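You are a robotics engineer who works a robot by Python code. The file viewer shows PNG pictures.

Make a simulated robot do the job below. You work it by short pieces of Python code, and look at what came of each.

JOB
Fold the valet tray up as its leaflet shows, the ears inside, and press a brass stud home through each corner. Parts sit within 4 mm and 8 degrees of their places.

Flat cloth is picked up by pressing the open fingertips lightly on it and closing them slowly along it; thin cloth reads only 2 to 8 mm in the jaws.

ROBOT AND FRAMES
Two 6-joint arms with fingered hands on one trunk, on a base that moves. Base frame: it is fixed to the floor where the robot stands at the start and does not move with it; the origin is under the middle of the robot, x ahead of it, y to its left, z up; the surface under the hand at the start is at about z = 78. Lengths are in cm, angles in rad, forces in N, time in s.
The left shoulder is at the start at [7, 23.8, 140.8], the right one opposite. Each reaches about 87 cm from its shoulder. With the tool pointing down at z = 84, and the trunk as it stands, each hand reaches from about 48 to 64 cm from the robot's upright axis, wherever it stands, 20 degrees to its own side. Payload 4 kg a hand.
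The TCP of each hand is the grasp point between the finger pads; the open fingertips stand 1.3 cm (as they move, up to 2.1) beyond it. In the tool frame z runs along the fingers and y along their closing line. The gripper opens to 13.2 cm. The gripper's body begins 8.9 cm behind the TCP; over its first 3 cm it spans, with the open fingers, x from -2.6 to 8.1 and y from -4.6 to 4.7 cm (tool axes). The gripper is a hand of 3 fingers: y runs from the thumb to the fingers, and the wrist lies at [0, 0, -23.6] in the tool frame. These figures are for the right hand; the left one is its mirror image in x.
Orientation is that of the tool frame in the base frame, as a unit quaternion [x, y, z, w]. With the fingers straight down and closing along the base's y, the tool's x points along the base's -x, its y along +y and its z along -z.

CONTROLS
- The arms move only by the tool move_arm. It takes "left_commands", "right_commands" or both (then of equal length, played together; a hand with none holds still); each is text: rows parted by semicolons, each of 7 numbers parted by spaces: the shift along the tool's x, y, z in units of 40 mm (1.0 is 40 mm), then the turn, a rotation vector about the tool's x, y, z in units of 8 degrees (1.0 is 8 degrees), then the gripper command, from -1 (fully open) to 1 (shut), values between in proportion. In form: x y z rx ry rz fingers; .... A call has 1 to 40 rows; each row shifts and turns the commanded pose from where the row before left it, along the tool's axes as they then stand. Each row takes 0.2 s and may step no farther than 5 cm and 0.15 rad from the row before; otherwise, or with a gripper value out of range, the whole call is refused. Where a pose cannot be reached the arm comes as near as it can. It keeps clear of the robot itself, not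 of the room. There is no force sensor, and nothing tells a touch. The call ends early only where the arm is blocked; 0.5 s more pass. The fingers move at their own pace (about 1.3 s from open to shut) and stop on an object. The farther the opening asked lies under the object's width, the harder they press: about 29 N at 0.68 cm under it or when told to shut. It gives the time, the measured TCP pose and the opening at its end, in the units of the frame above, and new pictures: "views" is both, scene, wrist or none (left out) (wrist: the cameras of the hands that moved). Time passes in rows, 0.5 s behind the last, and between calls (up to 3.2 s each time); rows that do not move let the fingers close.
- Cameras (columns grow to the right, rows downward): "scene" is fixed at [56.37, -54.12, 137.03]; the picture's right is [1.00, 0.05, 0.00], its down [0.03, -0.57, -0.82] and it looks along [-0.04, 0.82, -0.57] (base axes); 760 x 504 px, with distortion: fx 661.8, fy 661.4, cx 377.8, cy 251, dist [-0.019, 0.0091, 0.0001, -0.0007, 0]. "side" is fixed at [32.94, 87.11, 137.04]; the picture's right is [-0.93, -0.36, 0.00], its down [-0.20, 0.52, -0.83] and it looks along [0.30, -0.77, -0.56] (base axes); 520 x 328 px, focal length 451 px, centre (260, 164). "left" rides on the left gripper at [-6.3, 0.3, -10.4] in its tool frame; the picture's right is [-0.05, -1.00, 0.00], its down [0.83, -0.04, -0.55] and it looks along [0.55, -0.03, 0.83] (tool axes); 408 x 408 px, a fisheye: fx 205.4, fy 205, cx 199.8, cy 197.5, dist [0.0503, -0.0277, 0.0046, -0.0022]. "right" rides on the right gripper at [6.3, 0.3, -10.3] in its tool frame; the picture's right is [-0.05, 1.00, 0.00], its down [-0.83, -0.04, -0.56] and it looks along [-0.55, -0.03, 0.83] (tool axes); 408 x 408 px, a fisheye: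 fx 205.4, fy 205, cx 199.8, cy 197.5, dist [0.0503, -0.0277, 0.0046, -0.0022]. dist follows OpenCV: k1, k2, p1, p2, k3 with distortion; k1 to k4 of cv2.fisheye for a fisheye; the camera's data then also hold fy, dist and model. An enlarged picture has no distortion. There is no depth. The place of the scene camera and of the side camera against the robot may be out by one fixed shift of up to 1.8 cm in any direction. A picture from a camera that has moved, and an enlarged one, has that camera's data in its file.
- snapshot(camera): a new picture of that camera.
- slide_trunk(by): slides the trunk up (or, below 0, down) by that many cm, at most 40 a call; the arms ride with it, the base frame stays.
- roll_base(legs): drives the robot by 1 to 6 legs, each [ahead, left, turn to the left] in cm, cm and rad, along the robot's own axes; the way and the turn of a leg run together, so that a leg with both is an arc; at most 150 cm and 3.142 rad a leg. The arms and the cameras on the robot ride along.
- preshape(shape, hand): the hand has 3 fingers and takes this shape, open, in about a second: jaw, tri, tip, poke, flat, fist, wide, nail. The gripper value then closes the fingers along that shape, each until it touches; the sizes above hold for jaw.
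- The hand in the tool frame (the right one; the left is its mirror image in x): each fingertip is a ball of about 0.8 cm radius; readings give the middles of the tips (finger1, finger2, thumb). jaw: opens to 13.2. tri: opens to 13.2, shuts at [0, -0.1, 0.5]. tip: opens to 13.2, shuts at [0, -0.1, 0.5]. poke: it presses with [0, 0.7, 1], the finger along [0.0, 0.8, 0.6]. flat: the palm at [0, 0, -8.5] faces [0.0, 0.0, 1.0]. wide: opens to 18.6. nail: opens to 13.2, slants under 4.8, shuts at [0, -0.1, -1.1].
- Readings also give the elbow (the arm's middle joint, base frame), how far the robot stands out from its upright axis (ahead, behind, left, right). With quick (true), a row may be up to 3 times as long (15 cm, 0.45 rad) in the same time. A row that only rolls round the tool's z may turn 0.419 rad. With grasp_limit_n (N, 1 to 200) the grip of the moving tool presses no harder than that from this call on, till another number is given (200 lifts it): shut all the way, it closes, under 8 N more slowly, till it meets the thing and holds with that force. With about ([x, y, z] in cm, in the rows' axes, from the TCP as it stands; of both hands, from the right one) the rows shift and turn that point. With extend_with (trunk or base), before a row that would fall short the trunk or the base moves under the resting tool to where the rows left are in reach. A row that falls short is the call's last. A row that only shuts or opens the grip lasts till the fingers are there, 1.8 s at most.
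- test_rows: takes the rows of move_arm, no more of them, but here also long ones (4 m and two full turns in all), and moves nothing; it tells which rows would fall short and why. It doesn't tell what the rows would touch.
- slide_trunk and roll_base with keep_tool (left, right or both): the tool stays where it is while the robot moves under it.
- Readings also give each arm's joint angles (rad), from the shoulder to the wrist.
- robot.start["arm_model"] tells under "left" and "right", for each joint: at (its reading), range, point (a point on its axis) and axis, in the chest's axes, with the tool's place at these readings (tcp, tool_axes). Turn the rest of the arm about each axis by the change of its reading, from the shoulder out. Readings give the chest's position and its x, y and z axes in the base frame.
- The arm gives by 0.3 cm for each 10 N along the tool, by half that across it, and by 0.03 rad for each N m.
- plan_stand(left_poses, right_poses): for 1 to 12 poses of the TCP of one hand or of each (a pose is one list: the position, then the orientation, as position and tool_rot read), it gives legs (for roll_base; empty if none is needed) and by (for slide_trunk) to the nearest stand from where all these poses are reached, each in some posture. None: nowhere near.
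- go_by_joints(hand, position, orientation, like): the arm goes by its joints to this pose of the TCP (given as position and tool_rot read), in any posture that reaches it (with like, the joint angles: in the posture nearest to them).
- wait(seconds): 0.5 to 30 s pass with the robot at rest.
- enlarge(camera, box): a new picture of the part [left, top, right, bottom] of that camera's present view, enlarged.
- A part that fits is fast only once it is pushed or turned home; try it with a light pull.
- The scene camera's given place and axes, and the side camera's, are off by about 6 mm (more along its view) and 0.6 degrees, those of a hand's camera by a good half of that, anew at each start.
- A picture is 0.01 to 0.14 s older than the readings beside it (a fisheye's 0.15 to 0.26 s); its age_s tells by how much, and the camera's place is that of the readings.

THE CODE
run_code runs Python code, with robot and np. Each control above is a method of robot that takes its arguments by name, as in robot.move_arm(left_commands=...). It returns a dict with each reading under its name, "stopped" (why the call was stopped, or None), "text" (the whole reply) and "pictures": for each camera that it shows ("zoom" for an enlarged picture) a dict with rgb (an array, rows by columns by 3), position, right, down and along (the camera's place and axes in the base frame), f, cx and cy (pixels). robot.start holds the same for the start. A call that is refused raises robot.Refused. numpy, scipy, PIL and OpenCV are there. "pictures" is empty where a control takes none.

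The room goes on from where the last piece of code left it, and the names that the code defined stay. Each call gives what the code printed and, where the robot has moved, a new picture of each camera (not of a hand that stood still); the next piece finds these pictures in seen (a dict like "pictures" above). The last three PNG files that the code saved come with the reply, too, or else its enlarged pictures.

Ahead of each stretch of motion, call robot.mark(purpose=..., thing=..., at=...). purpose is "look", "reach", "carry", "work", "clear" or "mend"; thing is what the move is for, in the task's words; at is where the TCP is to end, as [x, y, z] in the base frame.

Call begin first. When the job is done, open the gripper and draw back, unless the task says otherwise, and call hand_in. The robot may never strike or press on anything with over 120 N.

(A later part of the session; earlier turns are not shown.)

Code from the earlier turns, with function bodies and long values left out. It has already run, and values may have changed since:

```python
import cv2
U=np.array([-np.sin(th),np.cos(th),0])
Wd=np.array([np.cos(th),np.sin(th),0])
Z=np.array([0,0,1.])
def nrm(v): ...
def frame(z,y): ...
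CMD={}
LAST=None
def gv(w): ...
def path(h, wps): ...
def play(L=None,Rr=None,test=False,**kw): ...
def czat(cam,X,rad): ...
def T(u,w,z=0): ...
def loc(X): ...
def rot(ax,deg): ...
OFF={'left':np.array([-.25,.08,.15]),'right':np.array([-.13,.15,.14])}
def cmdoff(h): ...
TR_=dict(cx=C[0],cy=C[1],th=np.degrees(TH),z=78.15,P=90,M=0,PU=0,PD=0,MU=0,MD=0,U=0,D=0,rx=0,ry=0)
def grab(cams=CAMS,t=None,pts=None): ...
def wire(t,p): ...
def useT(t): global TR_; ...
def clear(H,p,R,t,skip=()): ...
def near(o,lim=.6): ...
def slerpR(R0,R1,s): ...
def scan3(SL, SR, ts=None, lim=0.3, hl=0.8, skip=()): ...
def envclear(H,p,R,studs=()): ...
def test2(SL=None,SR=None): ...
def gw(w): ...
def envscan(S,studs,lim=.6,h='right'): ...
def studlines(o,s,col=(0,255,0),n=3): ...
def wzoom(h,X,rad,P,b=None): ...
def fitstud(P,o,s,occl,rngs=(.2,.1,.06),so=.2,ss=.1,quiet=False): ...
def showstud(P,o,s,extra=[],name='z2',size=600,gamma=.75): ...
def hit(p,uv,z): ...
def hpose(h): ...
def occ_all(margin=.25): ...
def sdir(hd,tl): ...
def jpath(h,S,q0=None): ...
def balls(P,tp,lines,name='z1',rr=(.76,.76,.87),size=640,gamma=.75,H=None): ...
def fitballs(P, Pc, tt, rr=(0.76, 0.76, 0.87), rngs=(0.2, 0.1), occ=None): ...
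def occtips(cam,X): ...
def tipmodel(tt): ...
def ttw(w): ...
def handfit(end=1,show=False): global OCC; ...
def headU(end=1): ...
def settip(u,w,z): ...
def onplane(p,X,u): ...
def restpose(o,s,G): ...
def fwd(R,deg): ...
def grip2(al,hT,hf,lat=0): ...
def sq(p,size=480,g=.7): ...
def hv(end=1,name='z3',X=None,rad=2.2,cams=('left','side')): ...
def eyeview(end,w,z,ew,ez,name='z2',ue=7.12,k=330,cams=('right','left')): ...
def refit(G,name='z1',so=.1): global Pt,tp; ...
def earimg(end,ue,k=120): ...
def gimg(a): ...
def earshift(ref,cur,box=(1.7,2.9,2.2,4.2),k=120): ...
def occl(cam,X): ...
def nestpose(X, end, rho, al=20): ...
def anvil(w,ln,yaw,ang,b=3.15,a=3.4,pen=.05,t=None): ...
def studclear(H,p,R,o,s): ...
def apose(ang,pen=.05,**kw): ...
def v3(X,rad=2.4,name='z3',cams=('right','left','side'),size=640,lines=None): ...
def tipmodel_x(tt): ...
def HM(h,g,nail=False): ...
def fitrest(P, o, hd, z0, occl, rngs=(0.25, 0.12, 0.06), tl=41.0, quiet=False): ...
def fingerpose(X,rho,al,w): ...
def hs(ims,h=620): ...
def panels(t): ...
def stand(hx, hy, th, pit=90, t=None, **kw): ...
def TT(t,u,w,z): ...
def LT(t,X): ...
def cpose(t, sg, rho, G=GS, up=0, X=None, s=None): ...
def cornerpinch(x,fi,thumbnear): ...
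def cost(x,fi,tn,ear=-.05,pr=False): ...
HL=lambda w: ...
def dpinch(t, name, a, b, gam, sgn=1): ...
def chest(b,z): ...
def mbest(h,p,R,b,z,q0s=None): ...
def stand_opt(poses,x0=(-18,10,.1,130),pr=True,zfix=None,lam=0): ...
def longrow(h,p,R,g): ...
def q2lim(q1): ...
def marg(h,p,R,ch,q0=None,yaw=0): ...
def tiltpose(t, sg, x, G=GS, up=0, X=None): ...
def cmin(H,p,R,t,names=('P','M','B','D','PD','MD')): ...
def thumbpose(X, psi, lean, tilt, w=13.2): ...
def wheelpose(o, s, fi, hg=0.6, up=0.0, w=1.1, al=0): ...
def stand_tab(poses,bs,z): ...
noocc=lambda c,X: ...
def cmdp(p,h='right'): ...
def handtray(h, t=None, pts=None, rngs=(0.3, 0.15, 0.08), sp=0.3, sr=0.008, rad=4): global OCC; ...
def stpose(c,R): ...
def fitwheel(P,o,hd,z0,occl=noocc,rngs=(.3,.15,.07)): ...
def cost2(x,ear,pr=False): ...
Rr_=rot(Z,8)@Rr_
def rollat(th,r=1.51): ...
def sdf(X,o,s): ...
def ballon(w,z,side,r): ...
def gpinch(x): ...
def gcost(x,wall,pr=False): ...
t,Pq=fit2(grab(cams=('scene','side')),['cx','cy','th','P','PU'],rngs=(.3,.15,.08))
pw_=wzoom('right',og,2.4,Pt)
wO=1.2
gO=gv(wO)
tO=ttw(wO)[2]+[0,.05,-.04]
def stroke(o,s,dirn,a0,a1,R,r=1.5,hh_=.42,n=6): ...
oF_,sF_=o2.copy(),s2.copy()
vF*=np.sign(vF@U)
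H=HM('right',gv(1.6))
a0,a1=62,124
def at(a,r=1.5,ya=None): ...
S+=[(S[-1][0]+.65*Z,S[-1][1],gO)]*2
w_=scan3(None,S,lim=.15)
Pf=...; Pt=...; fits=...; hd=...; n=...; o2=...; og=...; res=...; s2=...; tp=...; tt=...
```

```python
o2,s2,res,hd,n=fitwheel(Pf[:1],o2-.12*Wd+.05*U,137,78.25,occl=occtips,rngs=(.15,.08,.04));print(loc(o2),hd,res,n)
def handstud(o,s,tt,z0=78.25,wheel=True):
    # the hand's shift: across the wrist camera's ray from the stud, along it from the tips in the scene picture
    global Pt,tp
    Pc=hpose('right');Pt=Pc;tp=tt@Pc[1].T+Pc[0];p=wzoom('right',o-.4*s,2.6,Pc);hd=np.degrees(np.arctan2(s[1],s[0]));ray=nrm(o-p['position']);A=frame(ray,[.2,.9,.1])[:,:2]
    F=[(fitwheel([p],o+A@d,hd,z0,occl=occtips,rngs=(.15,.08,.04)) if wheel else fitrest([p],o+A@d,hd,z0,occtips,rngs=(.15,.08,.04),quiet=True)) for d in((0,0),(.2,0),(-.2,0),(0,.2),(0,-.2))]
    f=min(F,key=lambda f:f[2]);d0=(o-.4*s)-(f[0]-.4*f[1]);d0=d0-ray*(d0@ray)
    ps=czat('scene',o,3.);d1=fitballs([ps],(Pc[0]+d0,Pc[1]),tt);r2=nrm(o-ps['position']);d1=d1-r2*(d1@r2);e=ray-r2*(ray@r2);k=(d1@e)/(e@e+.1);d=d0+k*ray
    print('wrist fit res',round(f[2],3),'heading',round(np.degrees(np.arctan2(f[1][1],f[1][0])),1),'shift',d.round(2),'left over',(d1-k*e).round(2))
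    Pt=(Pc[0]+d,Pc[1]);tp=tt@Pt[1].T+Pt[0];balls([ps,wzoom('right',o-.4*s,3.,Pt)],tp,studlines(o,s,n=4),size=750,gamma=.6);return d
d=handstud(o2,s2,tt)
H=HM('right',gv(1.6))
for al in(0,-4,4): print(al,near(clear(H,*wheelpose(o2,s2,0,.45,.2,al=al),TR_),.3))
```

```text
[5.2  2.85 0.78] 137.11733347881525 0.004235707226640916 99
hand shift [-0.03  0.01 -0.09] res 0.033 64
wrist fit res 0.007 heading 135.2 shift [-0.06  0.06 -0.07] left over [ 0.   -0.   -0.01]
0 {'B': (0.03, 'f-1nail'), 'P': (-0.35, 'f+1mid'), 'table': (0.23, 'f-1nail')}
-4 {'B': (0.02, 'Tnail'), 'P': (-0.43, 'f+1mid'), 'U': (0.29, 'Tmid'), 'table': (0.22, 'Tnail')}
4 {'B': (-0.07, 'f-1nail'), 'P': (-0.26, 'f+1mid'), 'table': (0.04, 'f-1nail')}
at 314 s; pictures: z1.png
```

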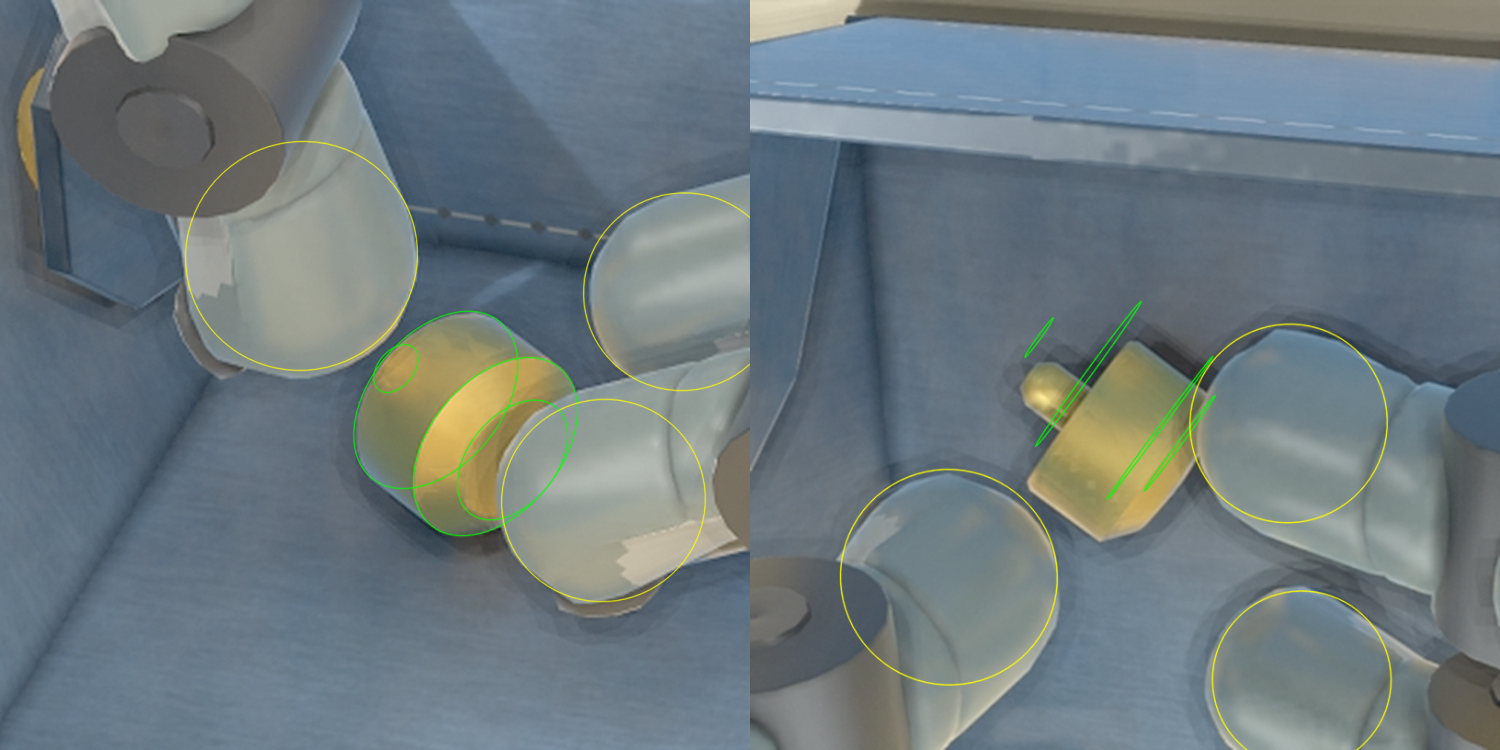

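```python
def goldc(p,near_=None):
    im=p['rgb'].astype(float);m=((im[...,0]+im[...,1])/2-im[...,2]>.22*im.max(2))&(im.max(2)>25)
    n,lab,stt,cen=cv2.connectedComponentsWithStats(m.astype(np.uint8));k=1+np.argmax(stt[1:,4]);return cen[k]
def handstud(o,s,tt,z0=78.25,wheel=True):
    global Pt,tp
    Pc=hpose('right');Pt=Pc;tp=tt@Pc[1].T+Pc[0];p=wzoom('right',o-.4*s,2.6,Pc);hd=np.degrees(np.arctan2(s[1],s[0]));ray=nrm(o-p['position']);A=frame(ray,[.2,.9,.1])[:,:2]
    c=o-.4*s;o0=o+hit(p,goldc(p),c[2])-c
    F=[(fitwheel([p],o0+A@d,hd,z0,occl=occtips,rngs=(.1,.06,.04)) if wheel else fitrest([p],o0+A@d,hd,z0,occtips,rngs=(.1,.06,.04),quiet=True)) for d in((0,0),(.07,0),(-.07,0),(0,.07),(0,-.07))]
    f=min(F,key=lambda f:f[2]);d0=c-(f[0]-.4*f[1]);d0=d0-ray*(d0@ray)
    ps=czat('scene',o,3.);d1=fitballs([ps],(Pc[0]+d0,Pc[1]),tt,rngs=(.3,.15,.1));r2=nrm(o-ps['position']);d1=d1-r2*(d1@r2);e=ray-r2*(ray@r2);k=(d1@e)/(e@e+.02);d=d0+k*ray
    print('wrist fit res',round(f[2],3),'heading',round(np.degrees(np.arctan2(f[1][1],f[1][0])),1),'d0',d0.round(2),'shift',d.round(2),'left over',(d1-k*e).round(2))
    Pt=(Pc[0]+d,Pc[1]);tp=tt@Pt[1].T+Pt[0];pw=wzoom('right',c,3.,Pt);balls([ps,pw],tp,studlines(o,s,n=4)+wire(TR_,pw),size=800,gamma=.6);return d
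d=handstud(o2,s2,tt);print(loc(tp))
```

```text
hand shift [-0.18 -0.09 -0.14] res 0.037 64
wrist fit res 0.011 heading 140.4 d0 [ 0.05  0.42 -0.17] shift [-0.03  0.35 -0.36] left over [-0.11  0.    0.04]
[[3.2  3.46 1.69]
 [2.97 1.08 1.6 ]
 [5.72 2.17 2.6 ]]
at 314 s; pictures: z1.png
```

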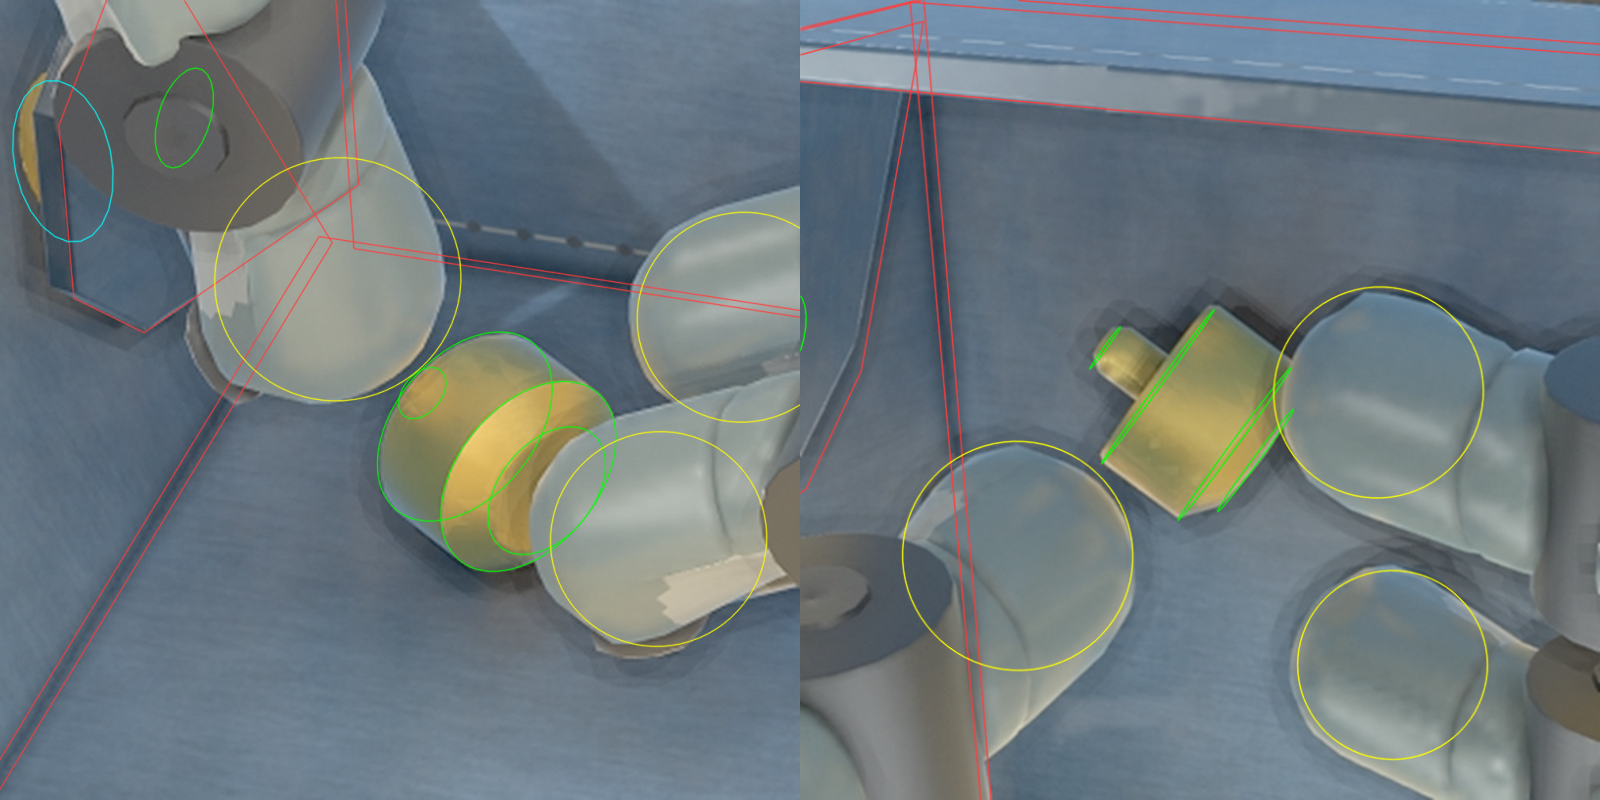

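```python
OFF['right']=OFF['right']+np.array([0,.17,-.15]);oF_=o2-.15*Wd+.05*U;sF_=sdir(139,90);vF=nrm(np.cross(sF_,Z));vF*=np.sign(vF@U);cS=oF_-.45*sF_
def sqp(ya=-4,ln=2):
    p,R=wheelpose(oF_,sF_,0,.45,.2);Q=rot(Z,ya)@rot(sF_,ln*np.sign(np.cross(sF_,-Z)@-vF));return cS+Q@(p-cS),Q@R
pP,RP=sqp();gO=gv(1.65);print(near(clear(HM('right',gO),pP,RP,TR_),.3),loc(ttw(1.1)@RP.T+pP))
S=path('right',[(3,cmdp(pP+1.65*Z-1.0*sF_),slerpR(CMD['right'][1],RP,.6),gO),(3,cmdp(pP+.75*Z-.6*sF_),RP,gO),(1,None,None,None)])
w_=scan3(None,S,lim=.15);print(w_,[studclear(HM('right',g),p+OFF['right'],R,oF_,sF_) for p,R,g in S],[m for m,q in jpath('right',S)])
if w_>.05 and test2(None,S):
    robot.mark(purpose='mend',thing='stud',at=list(pP));play(None,S);tt=np.array(LAST['right_fingertips'])
    Pt,Pw=handtray('right');d=handstud(oF_,sF_,tt);print(loc(tp))
```

```text
{'B': (-0.03, 'Tnail'), 'P': (0.03, 'f+1mid'), 'U': (0.25, 'Tmid'), 'table': (0.17, 'Tnail')} [[4.02 3.68 1.03]
 [2.74 1.65 0.97]
 [5.78 1.15 0.92]]
0.46 [(0.81, 'Tball'), (0.94, 'Tball'), (0.98, 'Tball'), (0.79, 'Tball'), (0.5, 'Tball'), (0.38, 'Tball'), (0.38, 'Tball')] [0.17, 0.21, 0.23, 0.21, 0.2, 0.19, 0.19]
t 315.4 stopped None base [-4.56, 21.79, 0.35] chest [-4.43, 22.17, 137.51]
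left [32.36 39.39 91.61] err [-0.05  0.39  0.16] rot [ 0.1  0.4 -0.1] w 13.87 [[-1.23, 7.73, 0.32], [1.27, 7.82, 0.24], [-0.03, -7.92, 0.2]] [0.045, 0.051, 0.0, 1.422, 1.279, -1.628, -0.122]
right [38.3  12.52 80.72] err [ 0.65 -0.29  0.31] rot [ 0.1 -0.1  0.3] w 1.69 [[1.18, 1.66, 0.5], [-1.18, 1.54, 0.5], [-0.02, -1.67, 0.36]] [-0.194, 0.024, 0.0, 1.822, 0.049, -1.571, -0.035]
right shift [ 0.02 -0.12  0.15] rot deg [ 0.02  0.06 -0.02] n 139 res 0.14
hand shift [0.01 0.31 0.07] res 0.033 57
wrist fit res 0.01 heading 138.9 d0 [-0.05 -0.23  0.08] shift [-0.07 -0.14  0.31] left over [0.09 0.03 0.01]
[[3.28 3.36 2.1 ]
 [2.12 1.3  2.04]
 [5.46 0.58 2.03]]
at 315 s; pictures: scene, right, side, z1.png
```

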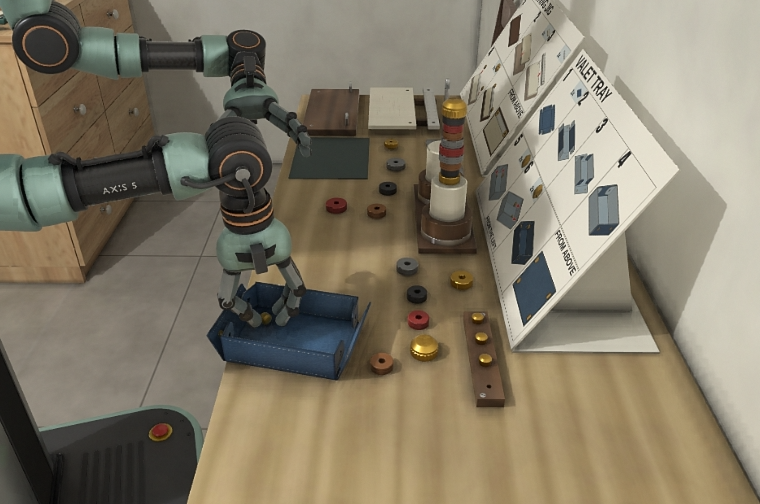

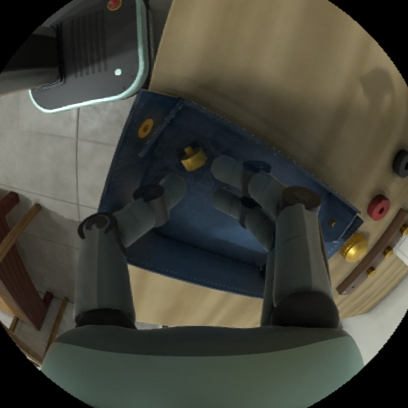

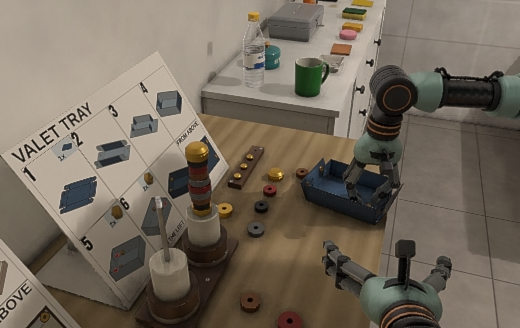

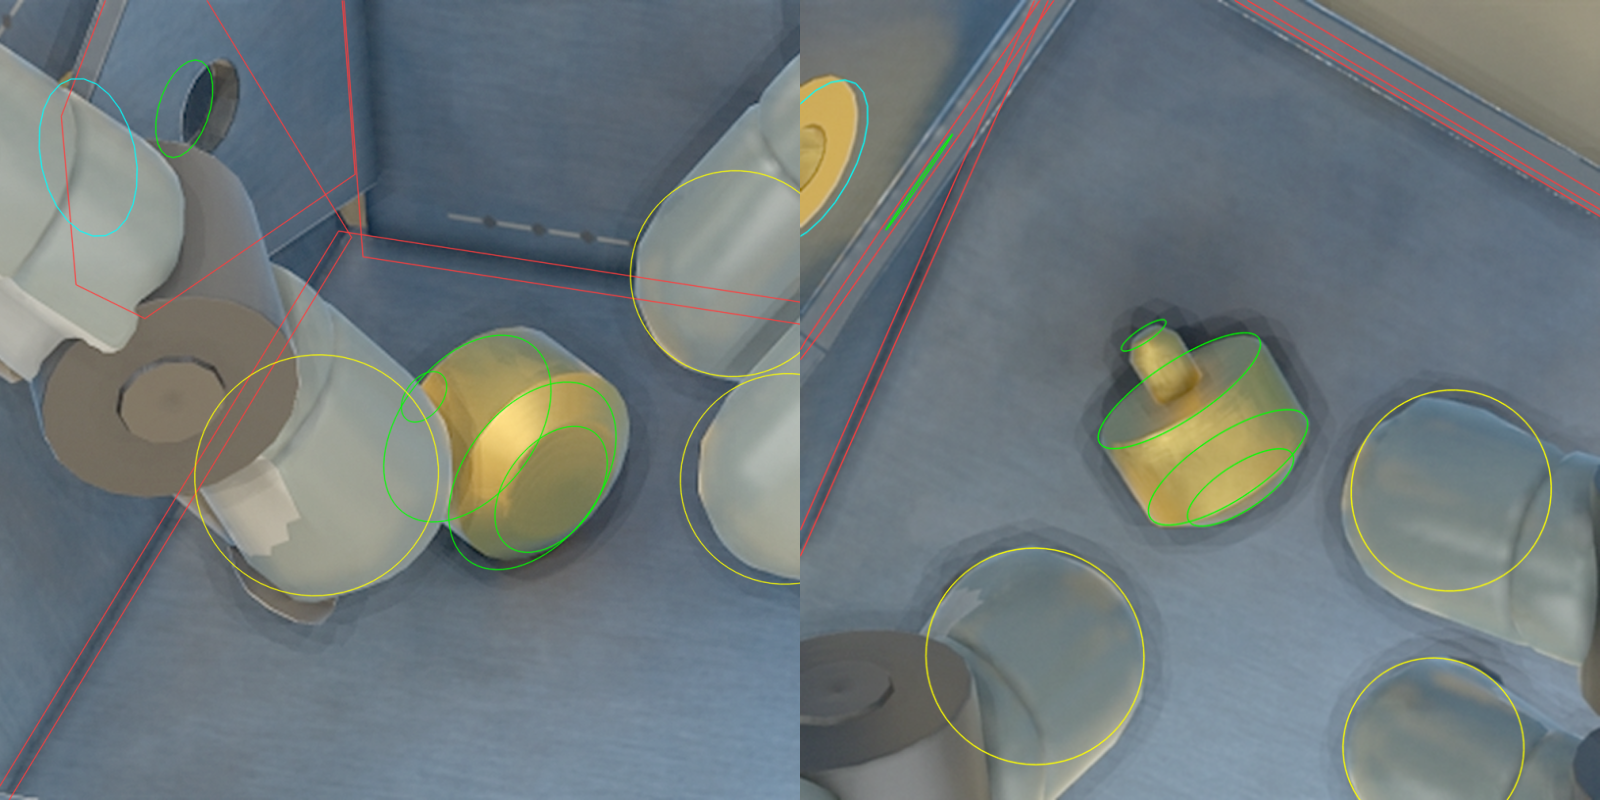

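```python
ps=czat('scene',o2,3.);o2,s2,res,hd,n=fitwheel([ps],o2,138,78.25,occl=occtips,rngs=(.1,.06,.04));print(loc(o2),hd,res,n)
oF_,sF_=o2.copy(),sdir(138.5,90);vF=nrm(np.cross(sF_,Z));vF*=np.sign(vF@U);cS=oF_-.45*sF_
d=handstud(oF_,sF_,tt);print(loc(tp));print(OFF['right'],cmdoff('right'))
```

```text
[5.2  2.85 0.78] 136.79271319131828 0.00423267867702289 91
hand shift [-0.08  0.23  0.08] res 0.033 57
wrist fit res 0.01 heading 138.6 d0 [ 0.03 -0.1   0.04] shift [ 0.01 -0.03  0.25] left over [-0.01  0.    0.  ]
[[3.22 3.49 2.04]
 [2.06 1.43 1.98]
 [5.4  0.7  1.96]]
[ 0.57808661 -0.27417013  0.01587615] (array([ 0.49, -0.45,  0.18]), array([0.16, 0.16, 0.13]))
at 315 s; pictures: scene, side, z1.png
```

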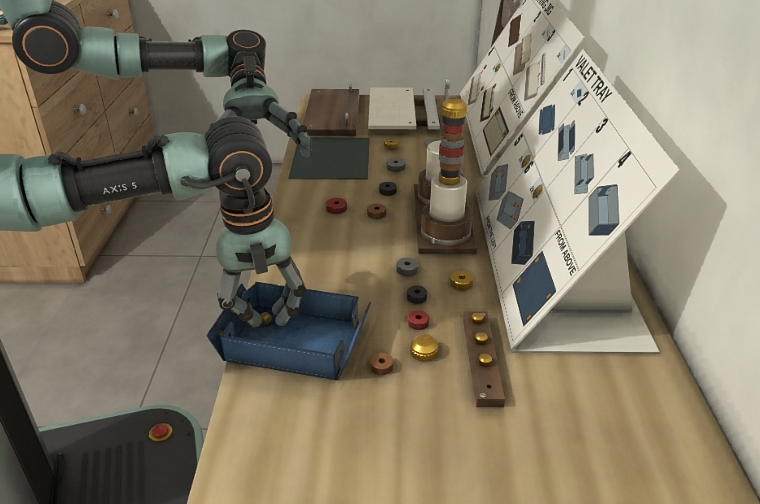

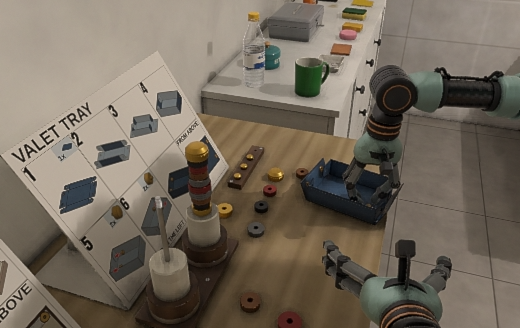

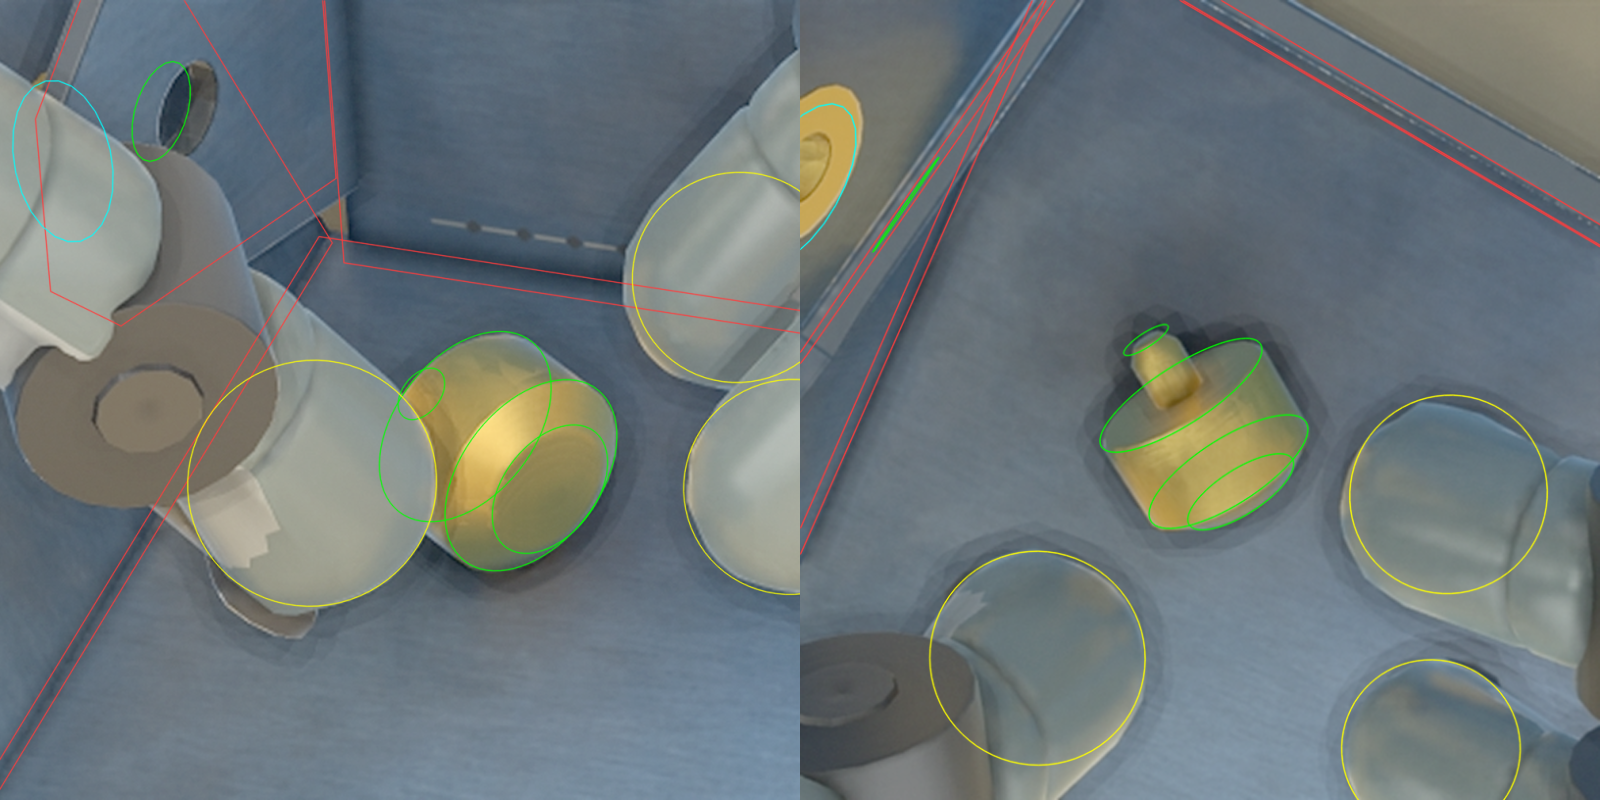

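```python
OFF['right']=OFF['right']+d
pP,RP=sqp(-4,2.5);print(near(clear(HM('right',gO),pP,RP,TR_),.3))
S=path('right',[(4,cmdp(pP-.03*Z),RP,gO),(1,None,None,None)]);print([studclear(HM('right',g),p+OFF['right'],R,oF_,sF_) for p,R,g in S])
if test2(None,S):
    robot.mark(purpose='mend',thing='stud',at=list(pP));play(None,S);tt=np.array(LAST['right_fingertips'])
    d=handstud(oF_,sF_,tt);print(loc(tp),'h',((oF_-tp)@sF_).round(2),'r',np.linalg.norm(np.cross(tp-oF_,sF_),axis=1).round(2))
```

```text
{'B': (-0.05, 'Tnail'), 'P': (-0.06, 'f+1mid'), 'U': (0.25, 'Tmid'), 'table': (0.15, 'Tnail')}
[(0.31, 'f+1ball'), (0.2, 'f+1ball'), (0.18, 'f+1ball'), (0.18, 'f+1ball'), (0.18, 'f+1ball')]
t 316.7 stopped None base [-4.56, 21.79, 0.35] chest [-4.46, 22.18, 137.44]
left [32.36 39.39 91.6 ] err [-0.05  0.39  0.15] rot [ 0.1  0.4 -0.1] w 13.87 [[-1.23, 7.73, 0.32], [1.27, 7.82, 0.24], [-0.03, -7.92, 0.2]] [0.045, 0.051, 0.0, 1.422, 1.279, -1.628, -0.122]
right [37.83 12.76 79.7 ] err [ 0.57 -0.6   0.32] rot [0.  0.2 0.4] w 1.59 [[1.18, 1.66, 0.5], [-1.18, 1.54, 0.5], [-0.02, -1.55, 0.39]] [-0.201, 0.009, 0.0, 1.801, 0.04, -1.539, -0.03]
hand shift [-0.03 -0.05  0.11] res 0.04 59
wrist fit res 0.006 heading 136.9 d0 [-0.05 -0.09  0.03] shift [-0.06 -0.07  0.08] left over [-0.04 -0.01 -0.  ]
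[[3.73 3.88 1.11]
 [2.59 1.81 1.04]
 [5.83 1.18 0.98]] h [0.71 2.76 0.33] r [1.68 0.55 1.77]
at 317 s; pictures: scene, right, side, z1.png
```

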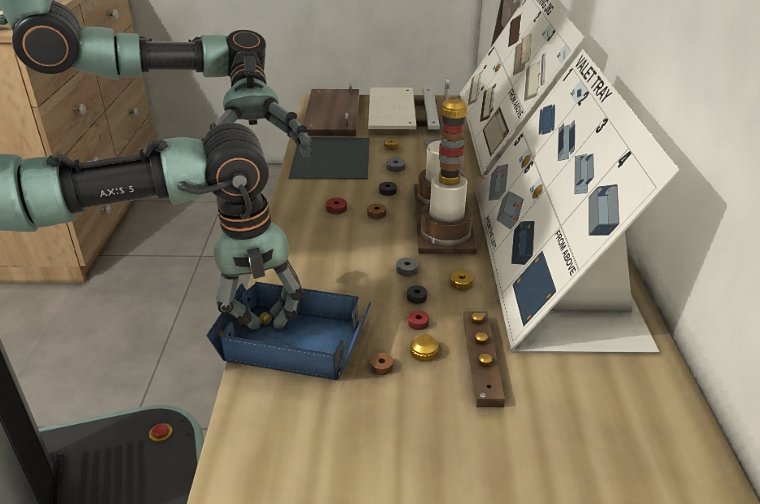

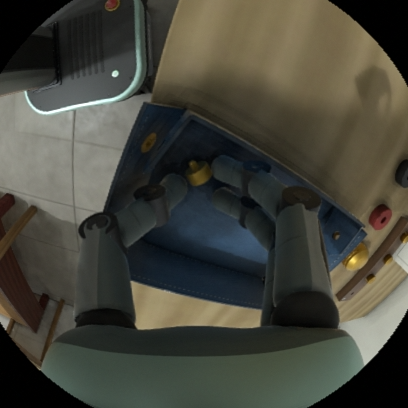

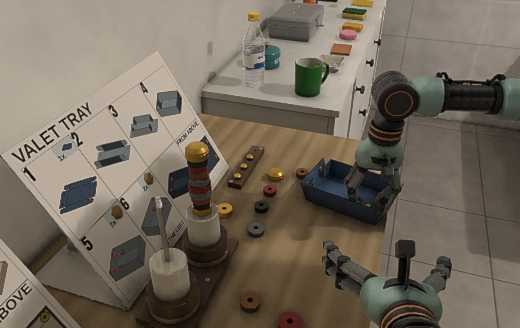

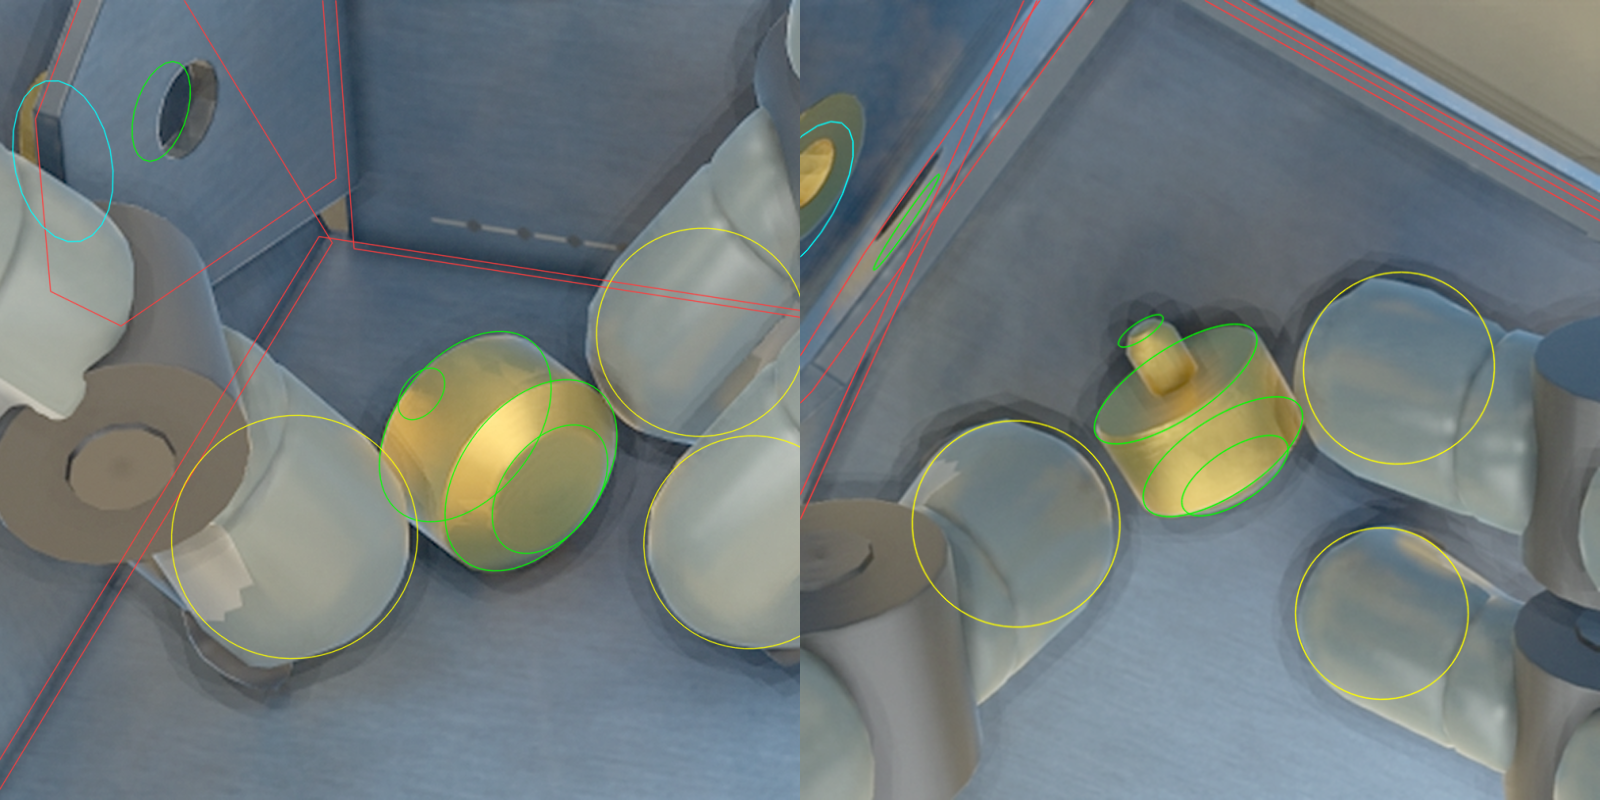

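```python
OFF['right']=OFF['right']+d;p0,R0=hpose('right');Q=rot(Z,3)@rot(sF_,-1*np.sign(np.cross(sF_,-Z)@-vF));pP=cS+Q@(p0-cS)+.1*sF_-.04*Z;RP=Q@R0
robot.mark(purpose='mend',thing='stud',at=list(pP));play(None,[(cmdp(pP),RP,gO),(cmdp(pP),RP,gv(.45))],grasp_limit_n=3)
tt=np.array(LAST['right_fingertips']);L_=np.linalg.norm(tt[0]-tt[2]);print('pair',L_)
p0,R0=CMD['right'];cT=R0.T@(cS-p0-OFF['right']);sT=R0.T@sF_
if L_>2.85:
    S=path('right',[(2,p0+.45*Z-.4*Wd-.6*U,R0,None),(3,p0+.6*Z-2.7*Wd-4.6*U,R0,None),(1,None,None,None)])
    if scan3(None,S,lim=.1)>-.1 and test2(None,S): robot.mark(purpose='mend',thing='stud',at=list(S[-1][0]+OFF['right']));play(None,S)
Pt=hpose('right');tt=np.array(LAST['right_fingertips']);tp=tt@Pt[1].T+Pt[0];s1=Pt[1]@sT;o1=Pt[0]+Pt[1]@cT+.45*s1
Pf=[czat('scene',o1,3.),wzoom('right',o1,3.,Pt)];balls(Pf,tp,studlines(o1,s1,n=4),size=850,gamma=.6)
```

```text
t 317.8 stopped None base [-4.56, 21.79, 0.35] chest [-4.5, 22.18, 137.43]
left [32.35 39.4  91.62] err [-0.06  0.4   0.17] rot [ 0.1  0.4 -0.3] w 13.87 [[-1.23, 7.73, 0.32], [1.27, 7.82, 0.24], [-0.03, -7.92, 0.2]] [0.047, 0.051, 0.0, 1.422, 1.279, -1.628, -0.122]
right [37.8  12.9  79.77] err [ 0.57 -0.55  0.43] rot [0.1 0.3 0.2] w 0.77 [[1.22, 1.39, 0.64], [-1.21, 1.02, 0.5], [0.01, -1.36, 0.48]] [-0.188, 0.0, 0.0, 1.791, 0.024, -1.557, -0.082]
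pair 3.008687421451421
t 319.9 stopped None base [-4.56, 21.79, 0.35] chest [-4.41, 22.17, 137.43]
left [32.38 39.38 91.61] err [-0.03  0.38  0.16] rot [ 0.   0.5 -0.1] w 13.87 [[-1.23, 7.73, 0.32], [1.27, 7.82, 0.24], [-0.03, -7.92, 0.2]] [0.045, 0.051, 0.0, 1.424, 1.279, -1.628, -0.122]
right [41.6   9.65 80.09] err [ 0.31 -0.34  0.15] rot [0.3 0.2 0.2] w 0.75 [[1.19, 1.23, 0.68], [-1.21, 1.02, 0.5], [0.01, -1.36, 0.48]] [-0.112, 0.148, 0.0, 1.719, 0.173, -1.559, -0.059]
at 320 s; pictures: scene, right, side, z1.png
```

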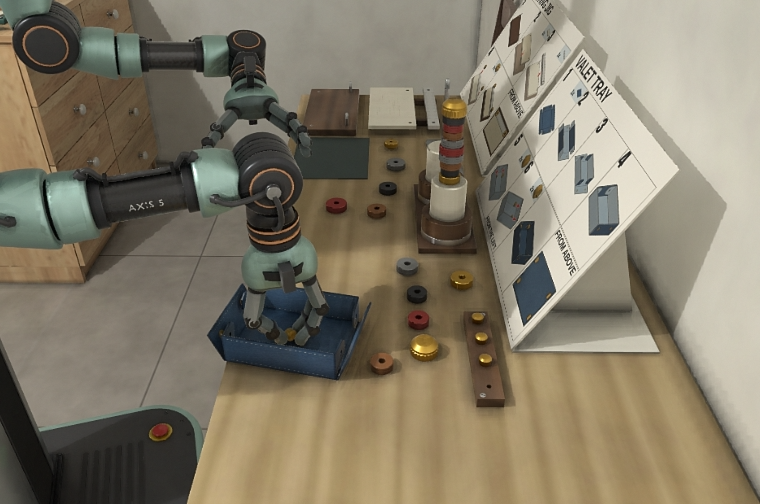

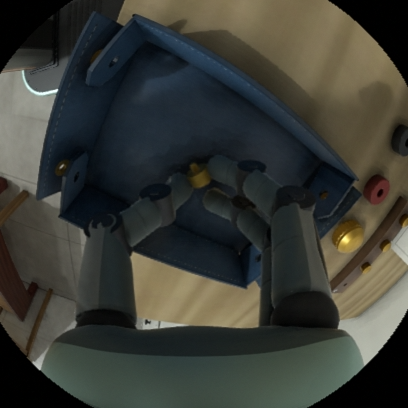

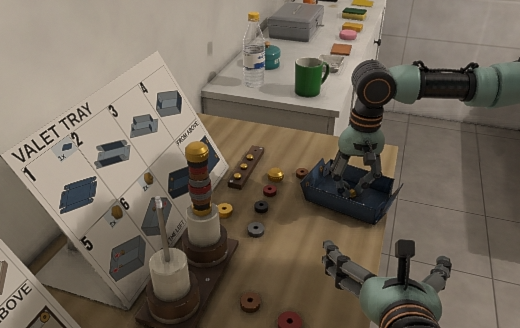

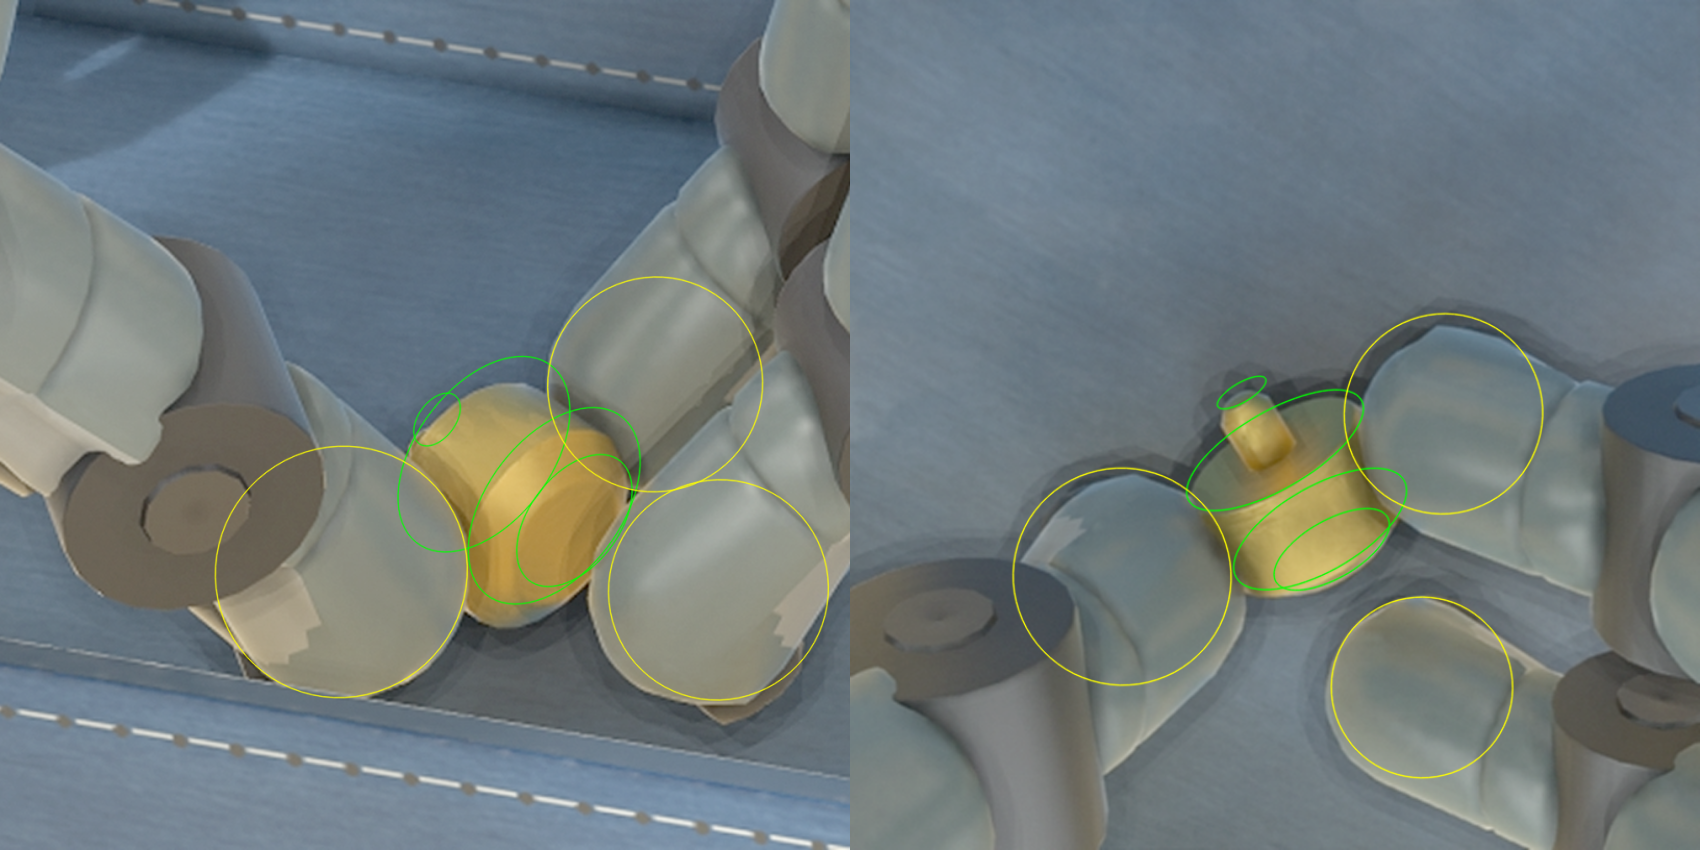

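```python
OFF['right']=np.array([.45,-.4,.24])
pw_=wzoom('right',o1,2.2,Pt);o3,s3=fitstud([pw_],o1-.1*Z,s1,occtips,rngs=(.12,.07,.04),so=.15,ss=.1);GW=(Pt[1].T@(o3-Pt[0]),Pt[1].T@s3);print(GW)
oR=np.array([47,-4,78.05+.775*np.sin(np.radians(47))+.13]);sR=sdir(230,47)
def holdpose(o,s,G):
    m=nrm(-Z-s*(-Z@s));n=nrm(np.array([0,0,1.])-G[1]*G[1][2]);R=frame(s,m)@frame(G[1],n).T;return o-R@G[0],R
pE,RE=holdpose(oR,sR,GW);p0,R0=CMD['right'];print(near(envclear(tipmodel(tt),pE,RE),1))
S=path('right',[(3,p0+4.2*Z-.3*Wd,slerpR(R0,RE,.1),None),(3,np.array([45.2,2.2,p0[2]+4.8]),slerpR(R0,RE,.32),None),(3,cmdp(pE+[-.3,.6,2.2]),slerpR(R0,RE,.55),None),(6,cmdp(pE+.5*Z),RE,None),(2,cmdp(pE),RE,None)])
w_=scan3(None,S,lim=.5);e_=envscan(S,[1,2,3],lim=.3);print(w_,e_,[m for m,q in jpath('right',S)])
if w_>.3 and e_>-.03 and test2(None,S):
    robot.mark(purpose='mend',thing='stud',at=list(pE));play(None,S+[S[-1]])
    Pt=hpose('right');tt=np.array(LAST['right_fingertips']);tp=tt@Pt[1].T+Pt[0]
    Pf=[czat('scene',oR,3.),wzoom('right',oR,3.,Pt)];balls(Pf,tp,studlines(oR,sR,n=4),size=750,gamma=.7)
```

```text
stud fit: shift [-0.02  0.11  0.44] tilt deg [-1.2 -2.7] res 0.004 [83]
(array([ 1.0825988 , -0.06009859,  0.37483218]), array([ 0.90038087, -0.43330043,  0.03956039]))
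{'table': (-0.19, 'Tnail')}
14 {'r': {'table': (0.4, 'Tnail')}} (41.77, 'f-1nail', 'f-1prox')
15 {'r': {'table': (0.15, 'Tnail')}} (41.81, 'f-1nail', 'f-1prox')
16 {'r': {'table': (-0.1, 'Tnail')}} (41.86, 'f-1nail', 'f-1prox')
15 {'table': (0.15, 'Tnail')}
16 {'table': (-0.1, 'Tnail')}
-0.1 -0.1 [0.33, 0.34, 0.35, 0.42, 0.55, 0.6, 0.63, 0.7, 0.73, 0.71, 0.69, 0.68, 0.68, 0.69, 0.71, 0.71, 0.71]
at 320 s; pictures: 2396_zoom.png
```

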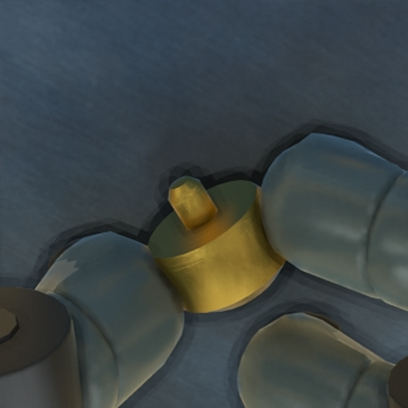

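```python
GW=(GW[0]+(.7-GW[0][2])*nrm(GW[0]-[6.3,.3,-10.3])/nrm(GW[0]-[6.3,.3,-10.3])[2],GW[1]);print(GW)
pE,RE=holdpose(oR,sR,GW);m=envclear(tipmodel(tt),pE,RE)['table'][0];print(m);pE=pE+max(0,.08-m)*Z
S=path('right',[(3,p0+4.2*Z-.3*Wd,slerpR(R0,RE,.1),None),(3,np.array([45.2,2.2,p0[2]+4.8]),slerpR(R0,RE,.32),None),(3,cmdp(pE+[-.3,.6,2.2]),slerpR(R0,RE,.55),None),(6,cmdp(pE+.5*Z),RE,None),(2,cmdp(pE),RE,None)])
w_=scan3(None,S,lim=.3);e_=envscan(S,[1,2,3],lim=.3);print(w_,e_)
if w_>.0 and e_>.0 and test2(None,S):
    robot.mark(purpose='mend',thing='stud',at=list(pE));play(None,S+[S[-1]])
    Pt=hpose('right');tt=np.array(LAST['right_fingertips']);tp=tt@Pt[1].T+Pt[0];o1=Pt[0]+Pt[1]@GW[0];s1=Pt[1]@GW[1]
    Pf=[czat('scene',oR,3.),wzoom('right',oR,3.,Pt)];balls(Pf,tp,studlines(o1,s1,n=4),size=750,gamma=.7)
```

```text
(array([ 0.92367068, -0.07106762,  0.7       ]), array([ 0.90038087, -0.43330043,  0.03956039]))
-0.04
16 {'r': {'table': (0.18, 'Tnail')}} (41.97, 'f-1nail', 'f-1prox')
16 {'table': (0.18, 'Tnail')}
0.18 0.18
t 323.8 stopped None base [-4.56, 21.79, 0.35] chest [-4.46, 21.95, 137.49]
left [32.36 39.38 91.6 ] err [-0.05  0.38  0.15] rot [ 0.   0.5 -0.1] w 13.87 [[-1.23, 7.73, 0.32], [1.27, 7.82, 0.24], [-0.03, -7.92, 0.2]] [0.047, 0.051, 0.0, 1.422, 1.279, -1.628, -0.122]
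right [47.61 -4.   79.79] err [ 0.68 -0.33  0.07] rot [ 0.3 -0.2  0.4] w 0.76 [[1.22, 1.34, 0.58], [-1.21, 1.02, 0.5], [0.01, -1.36, 0.48]] [-0.419, 0.75, 0.0, 1.45, 1.555, -0.586, -2.29]
at 324 s; pictures: scene, right, side, z1.png
```

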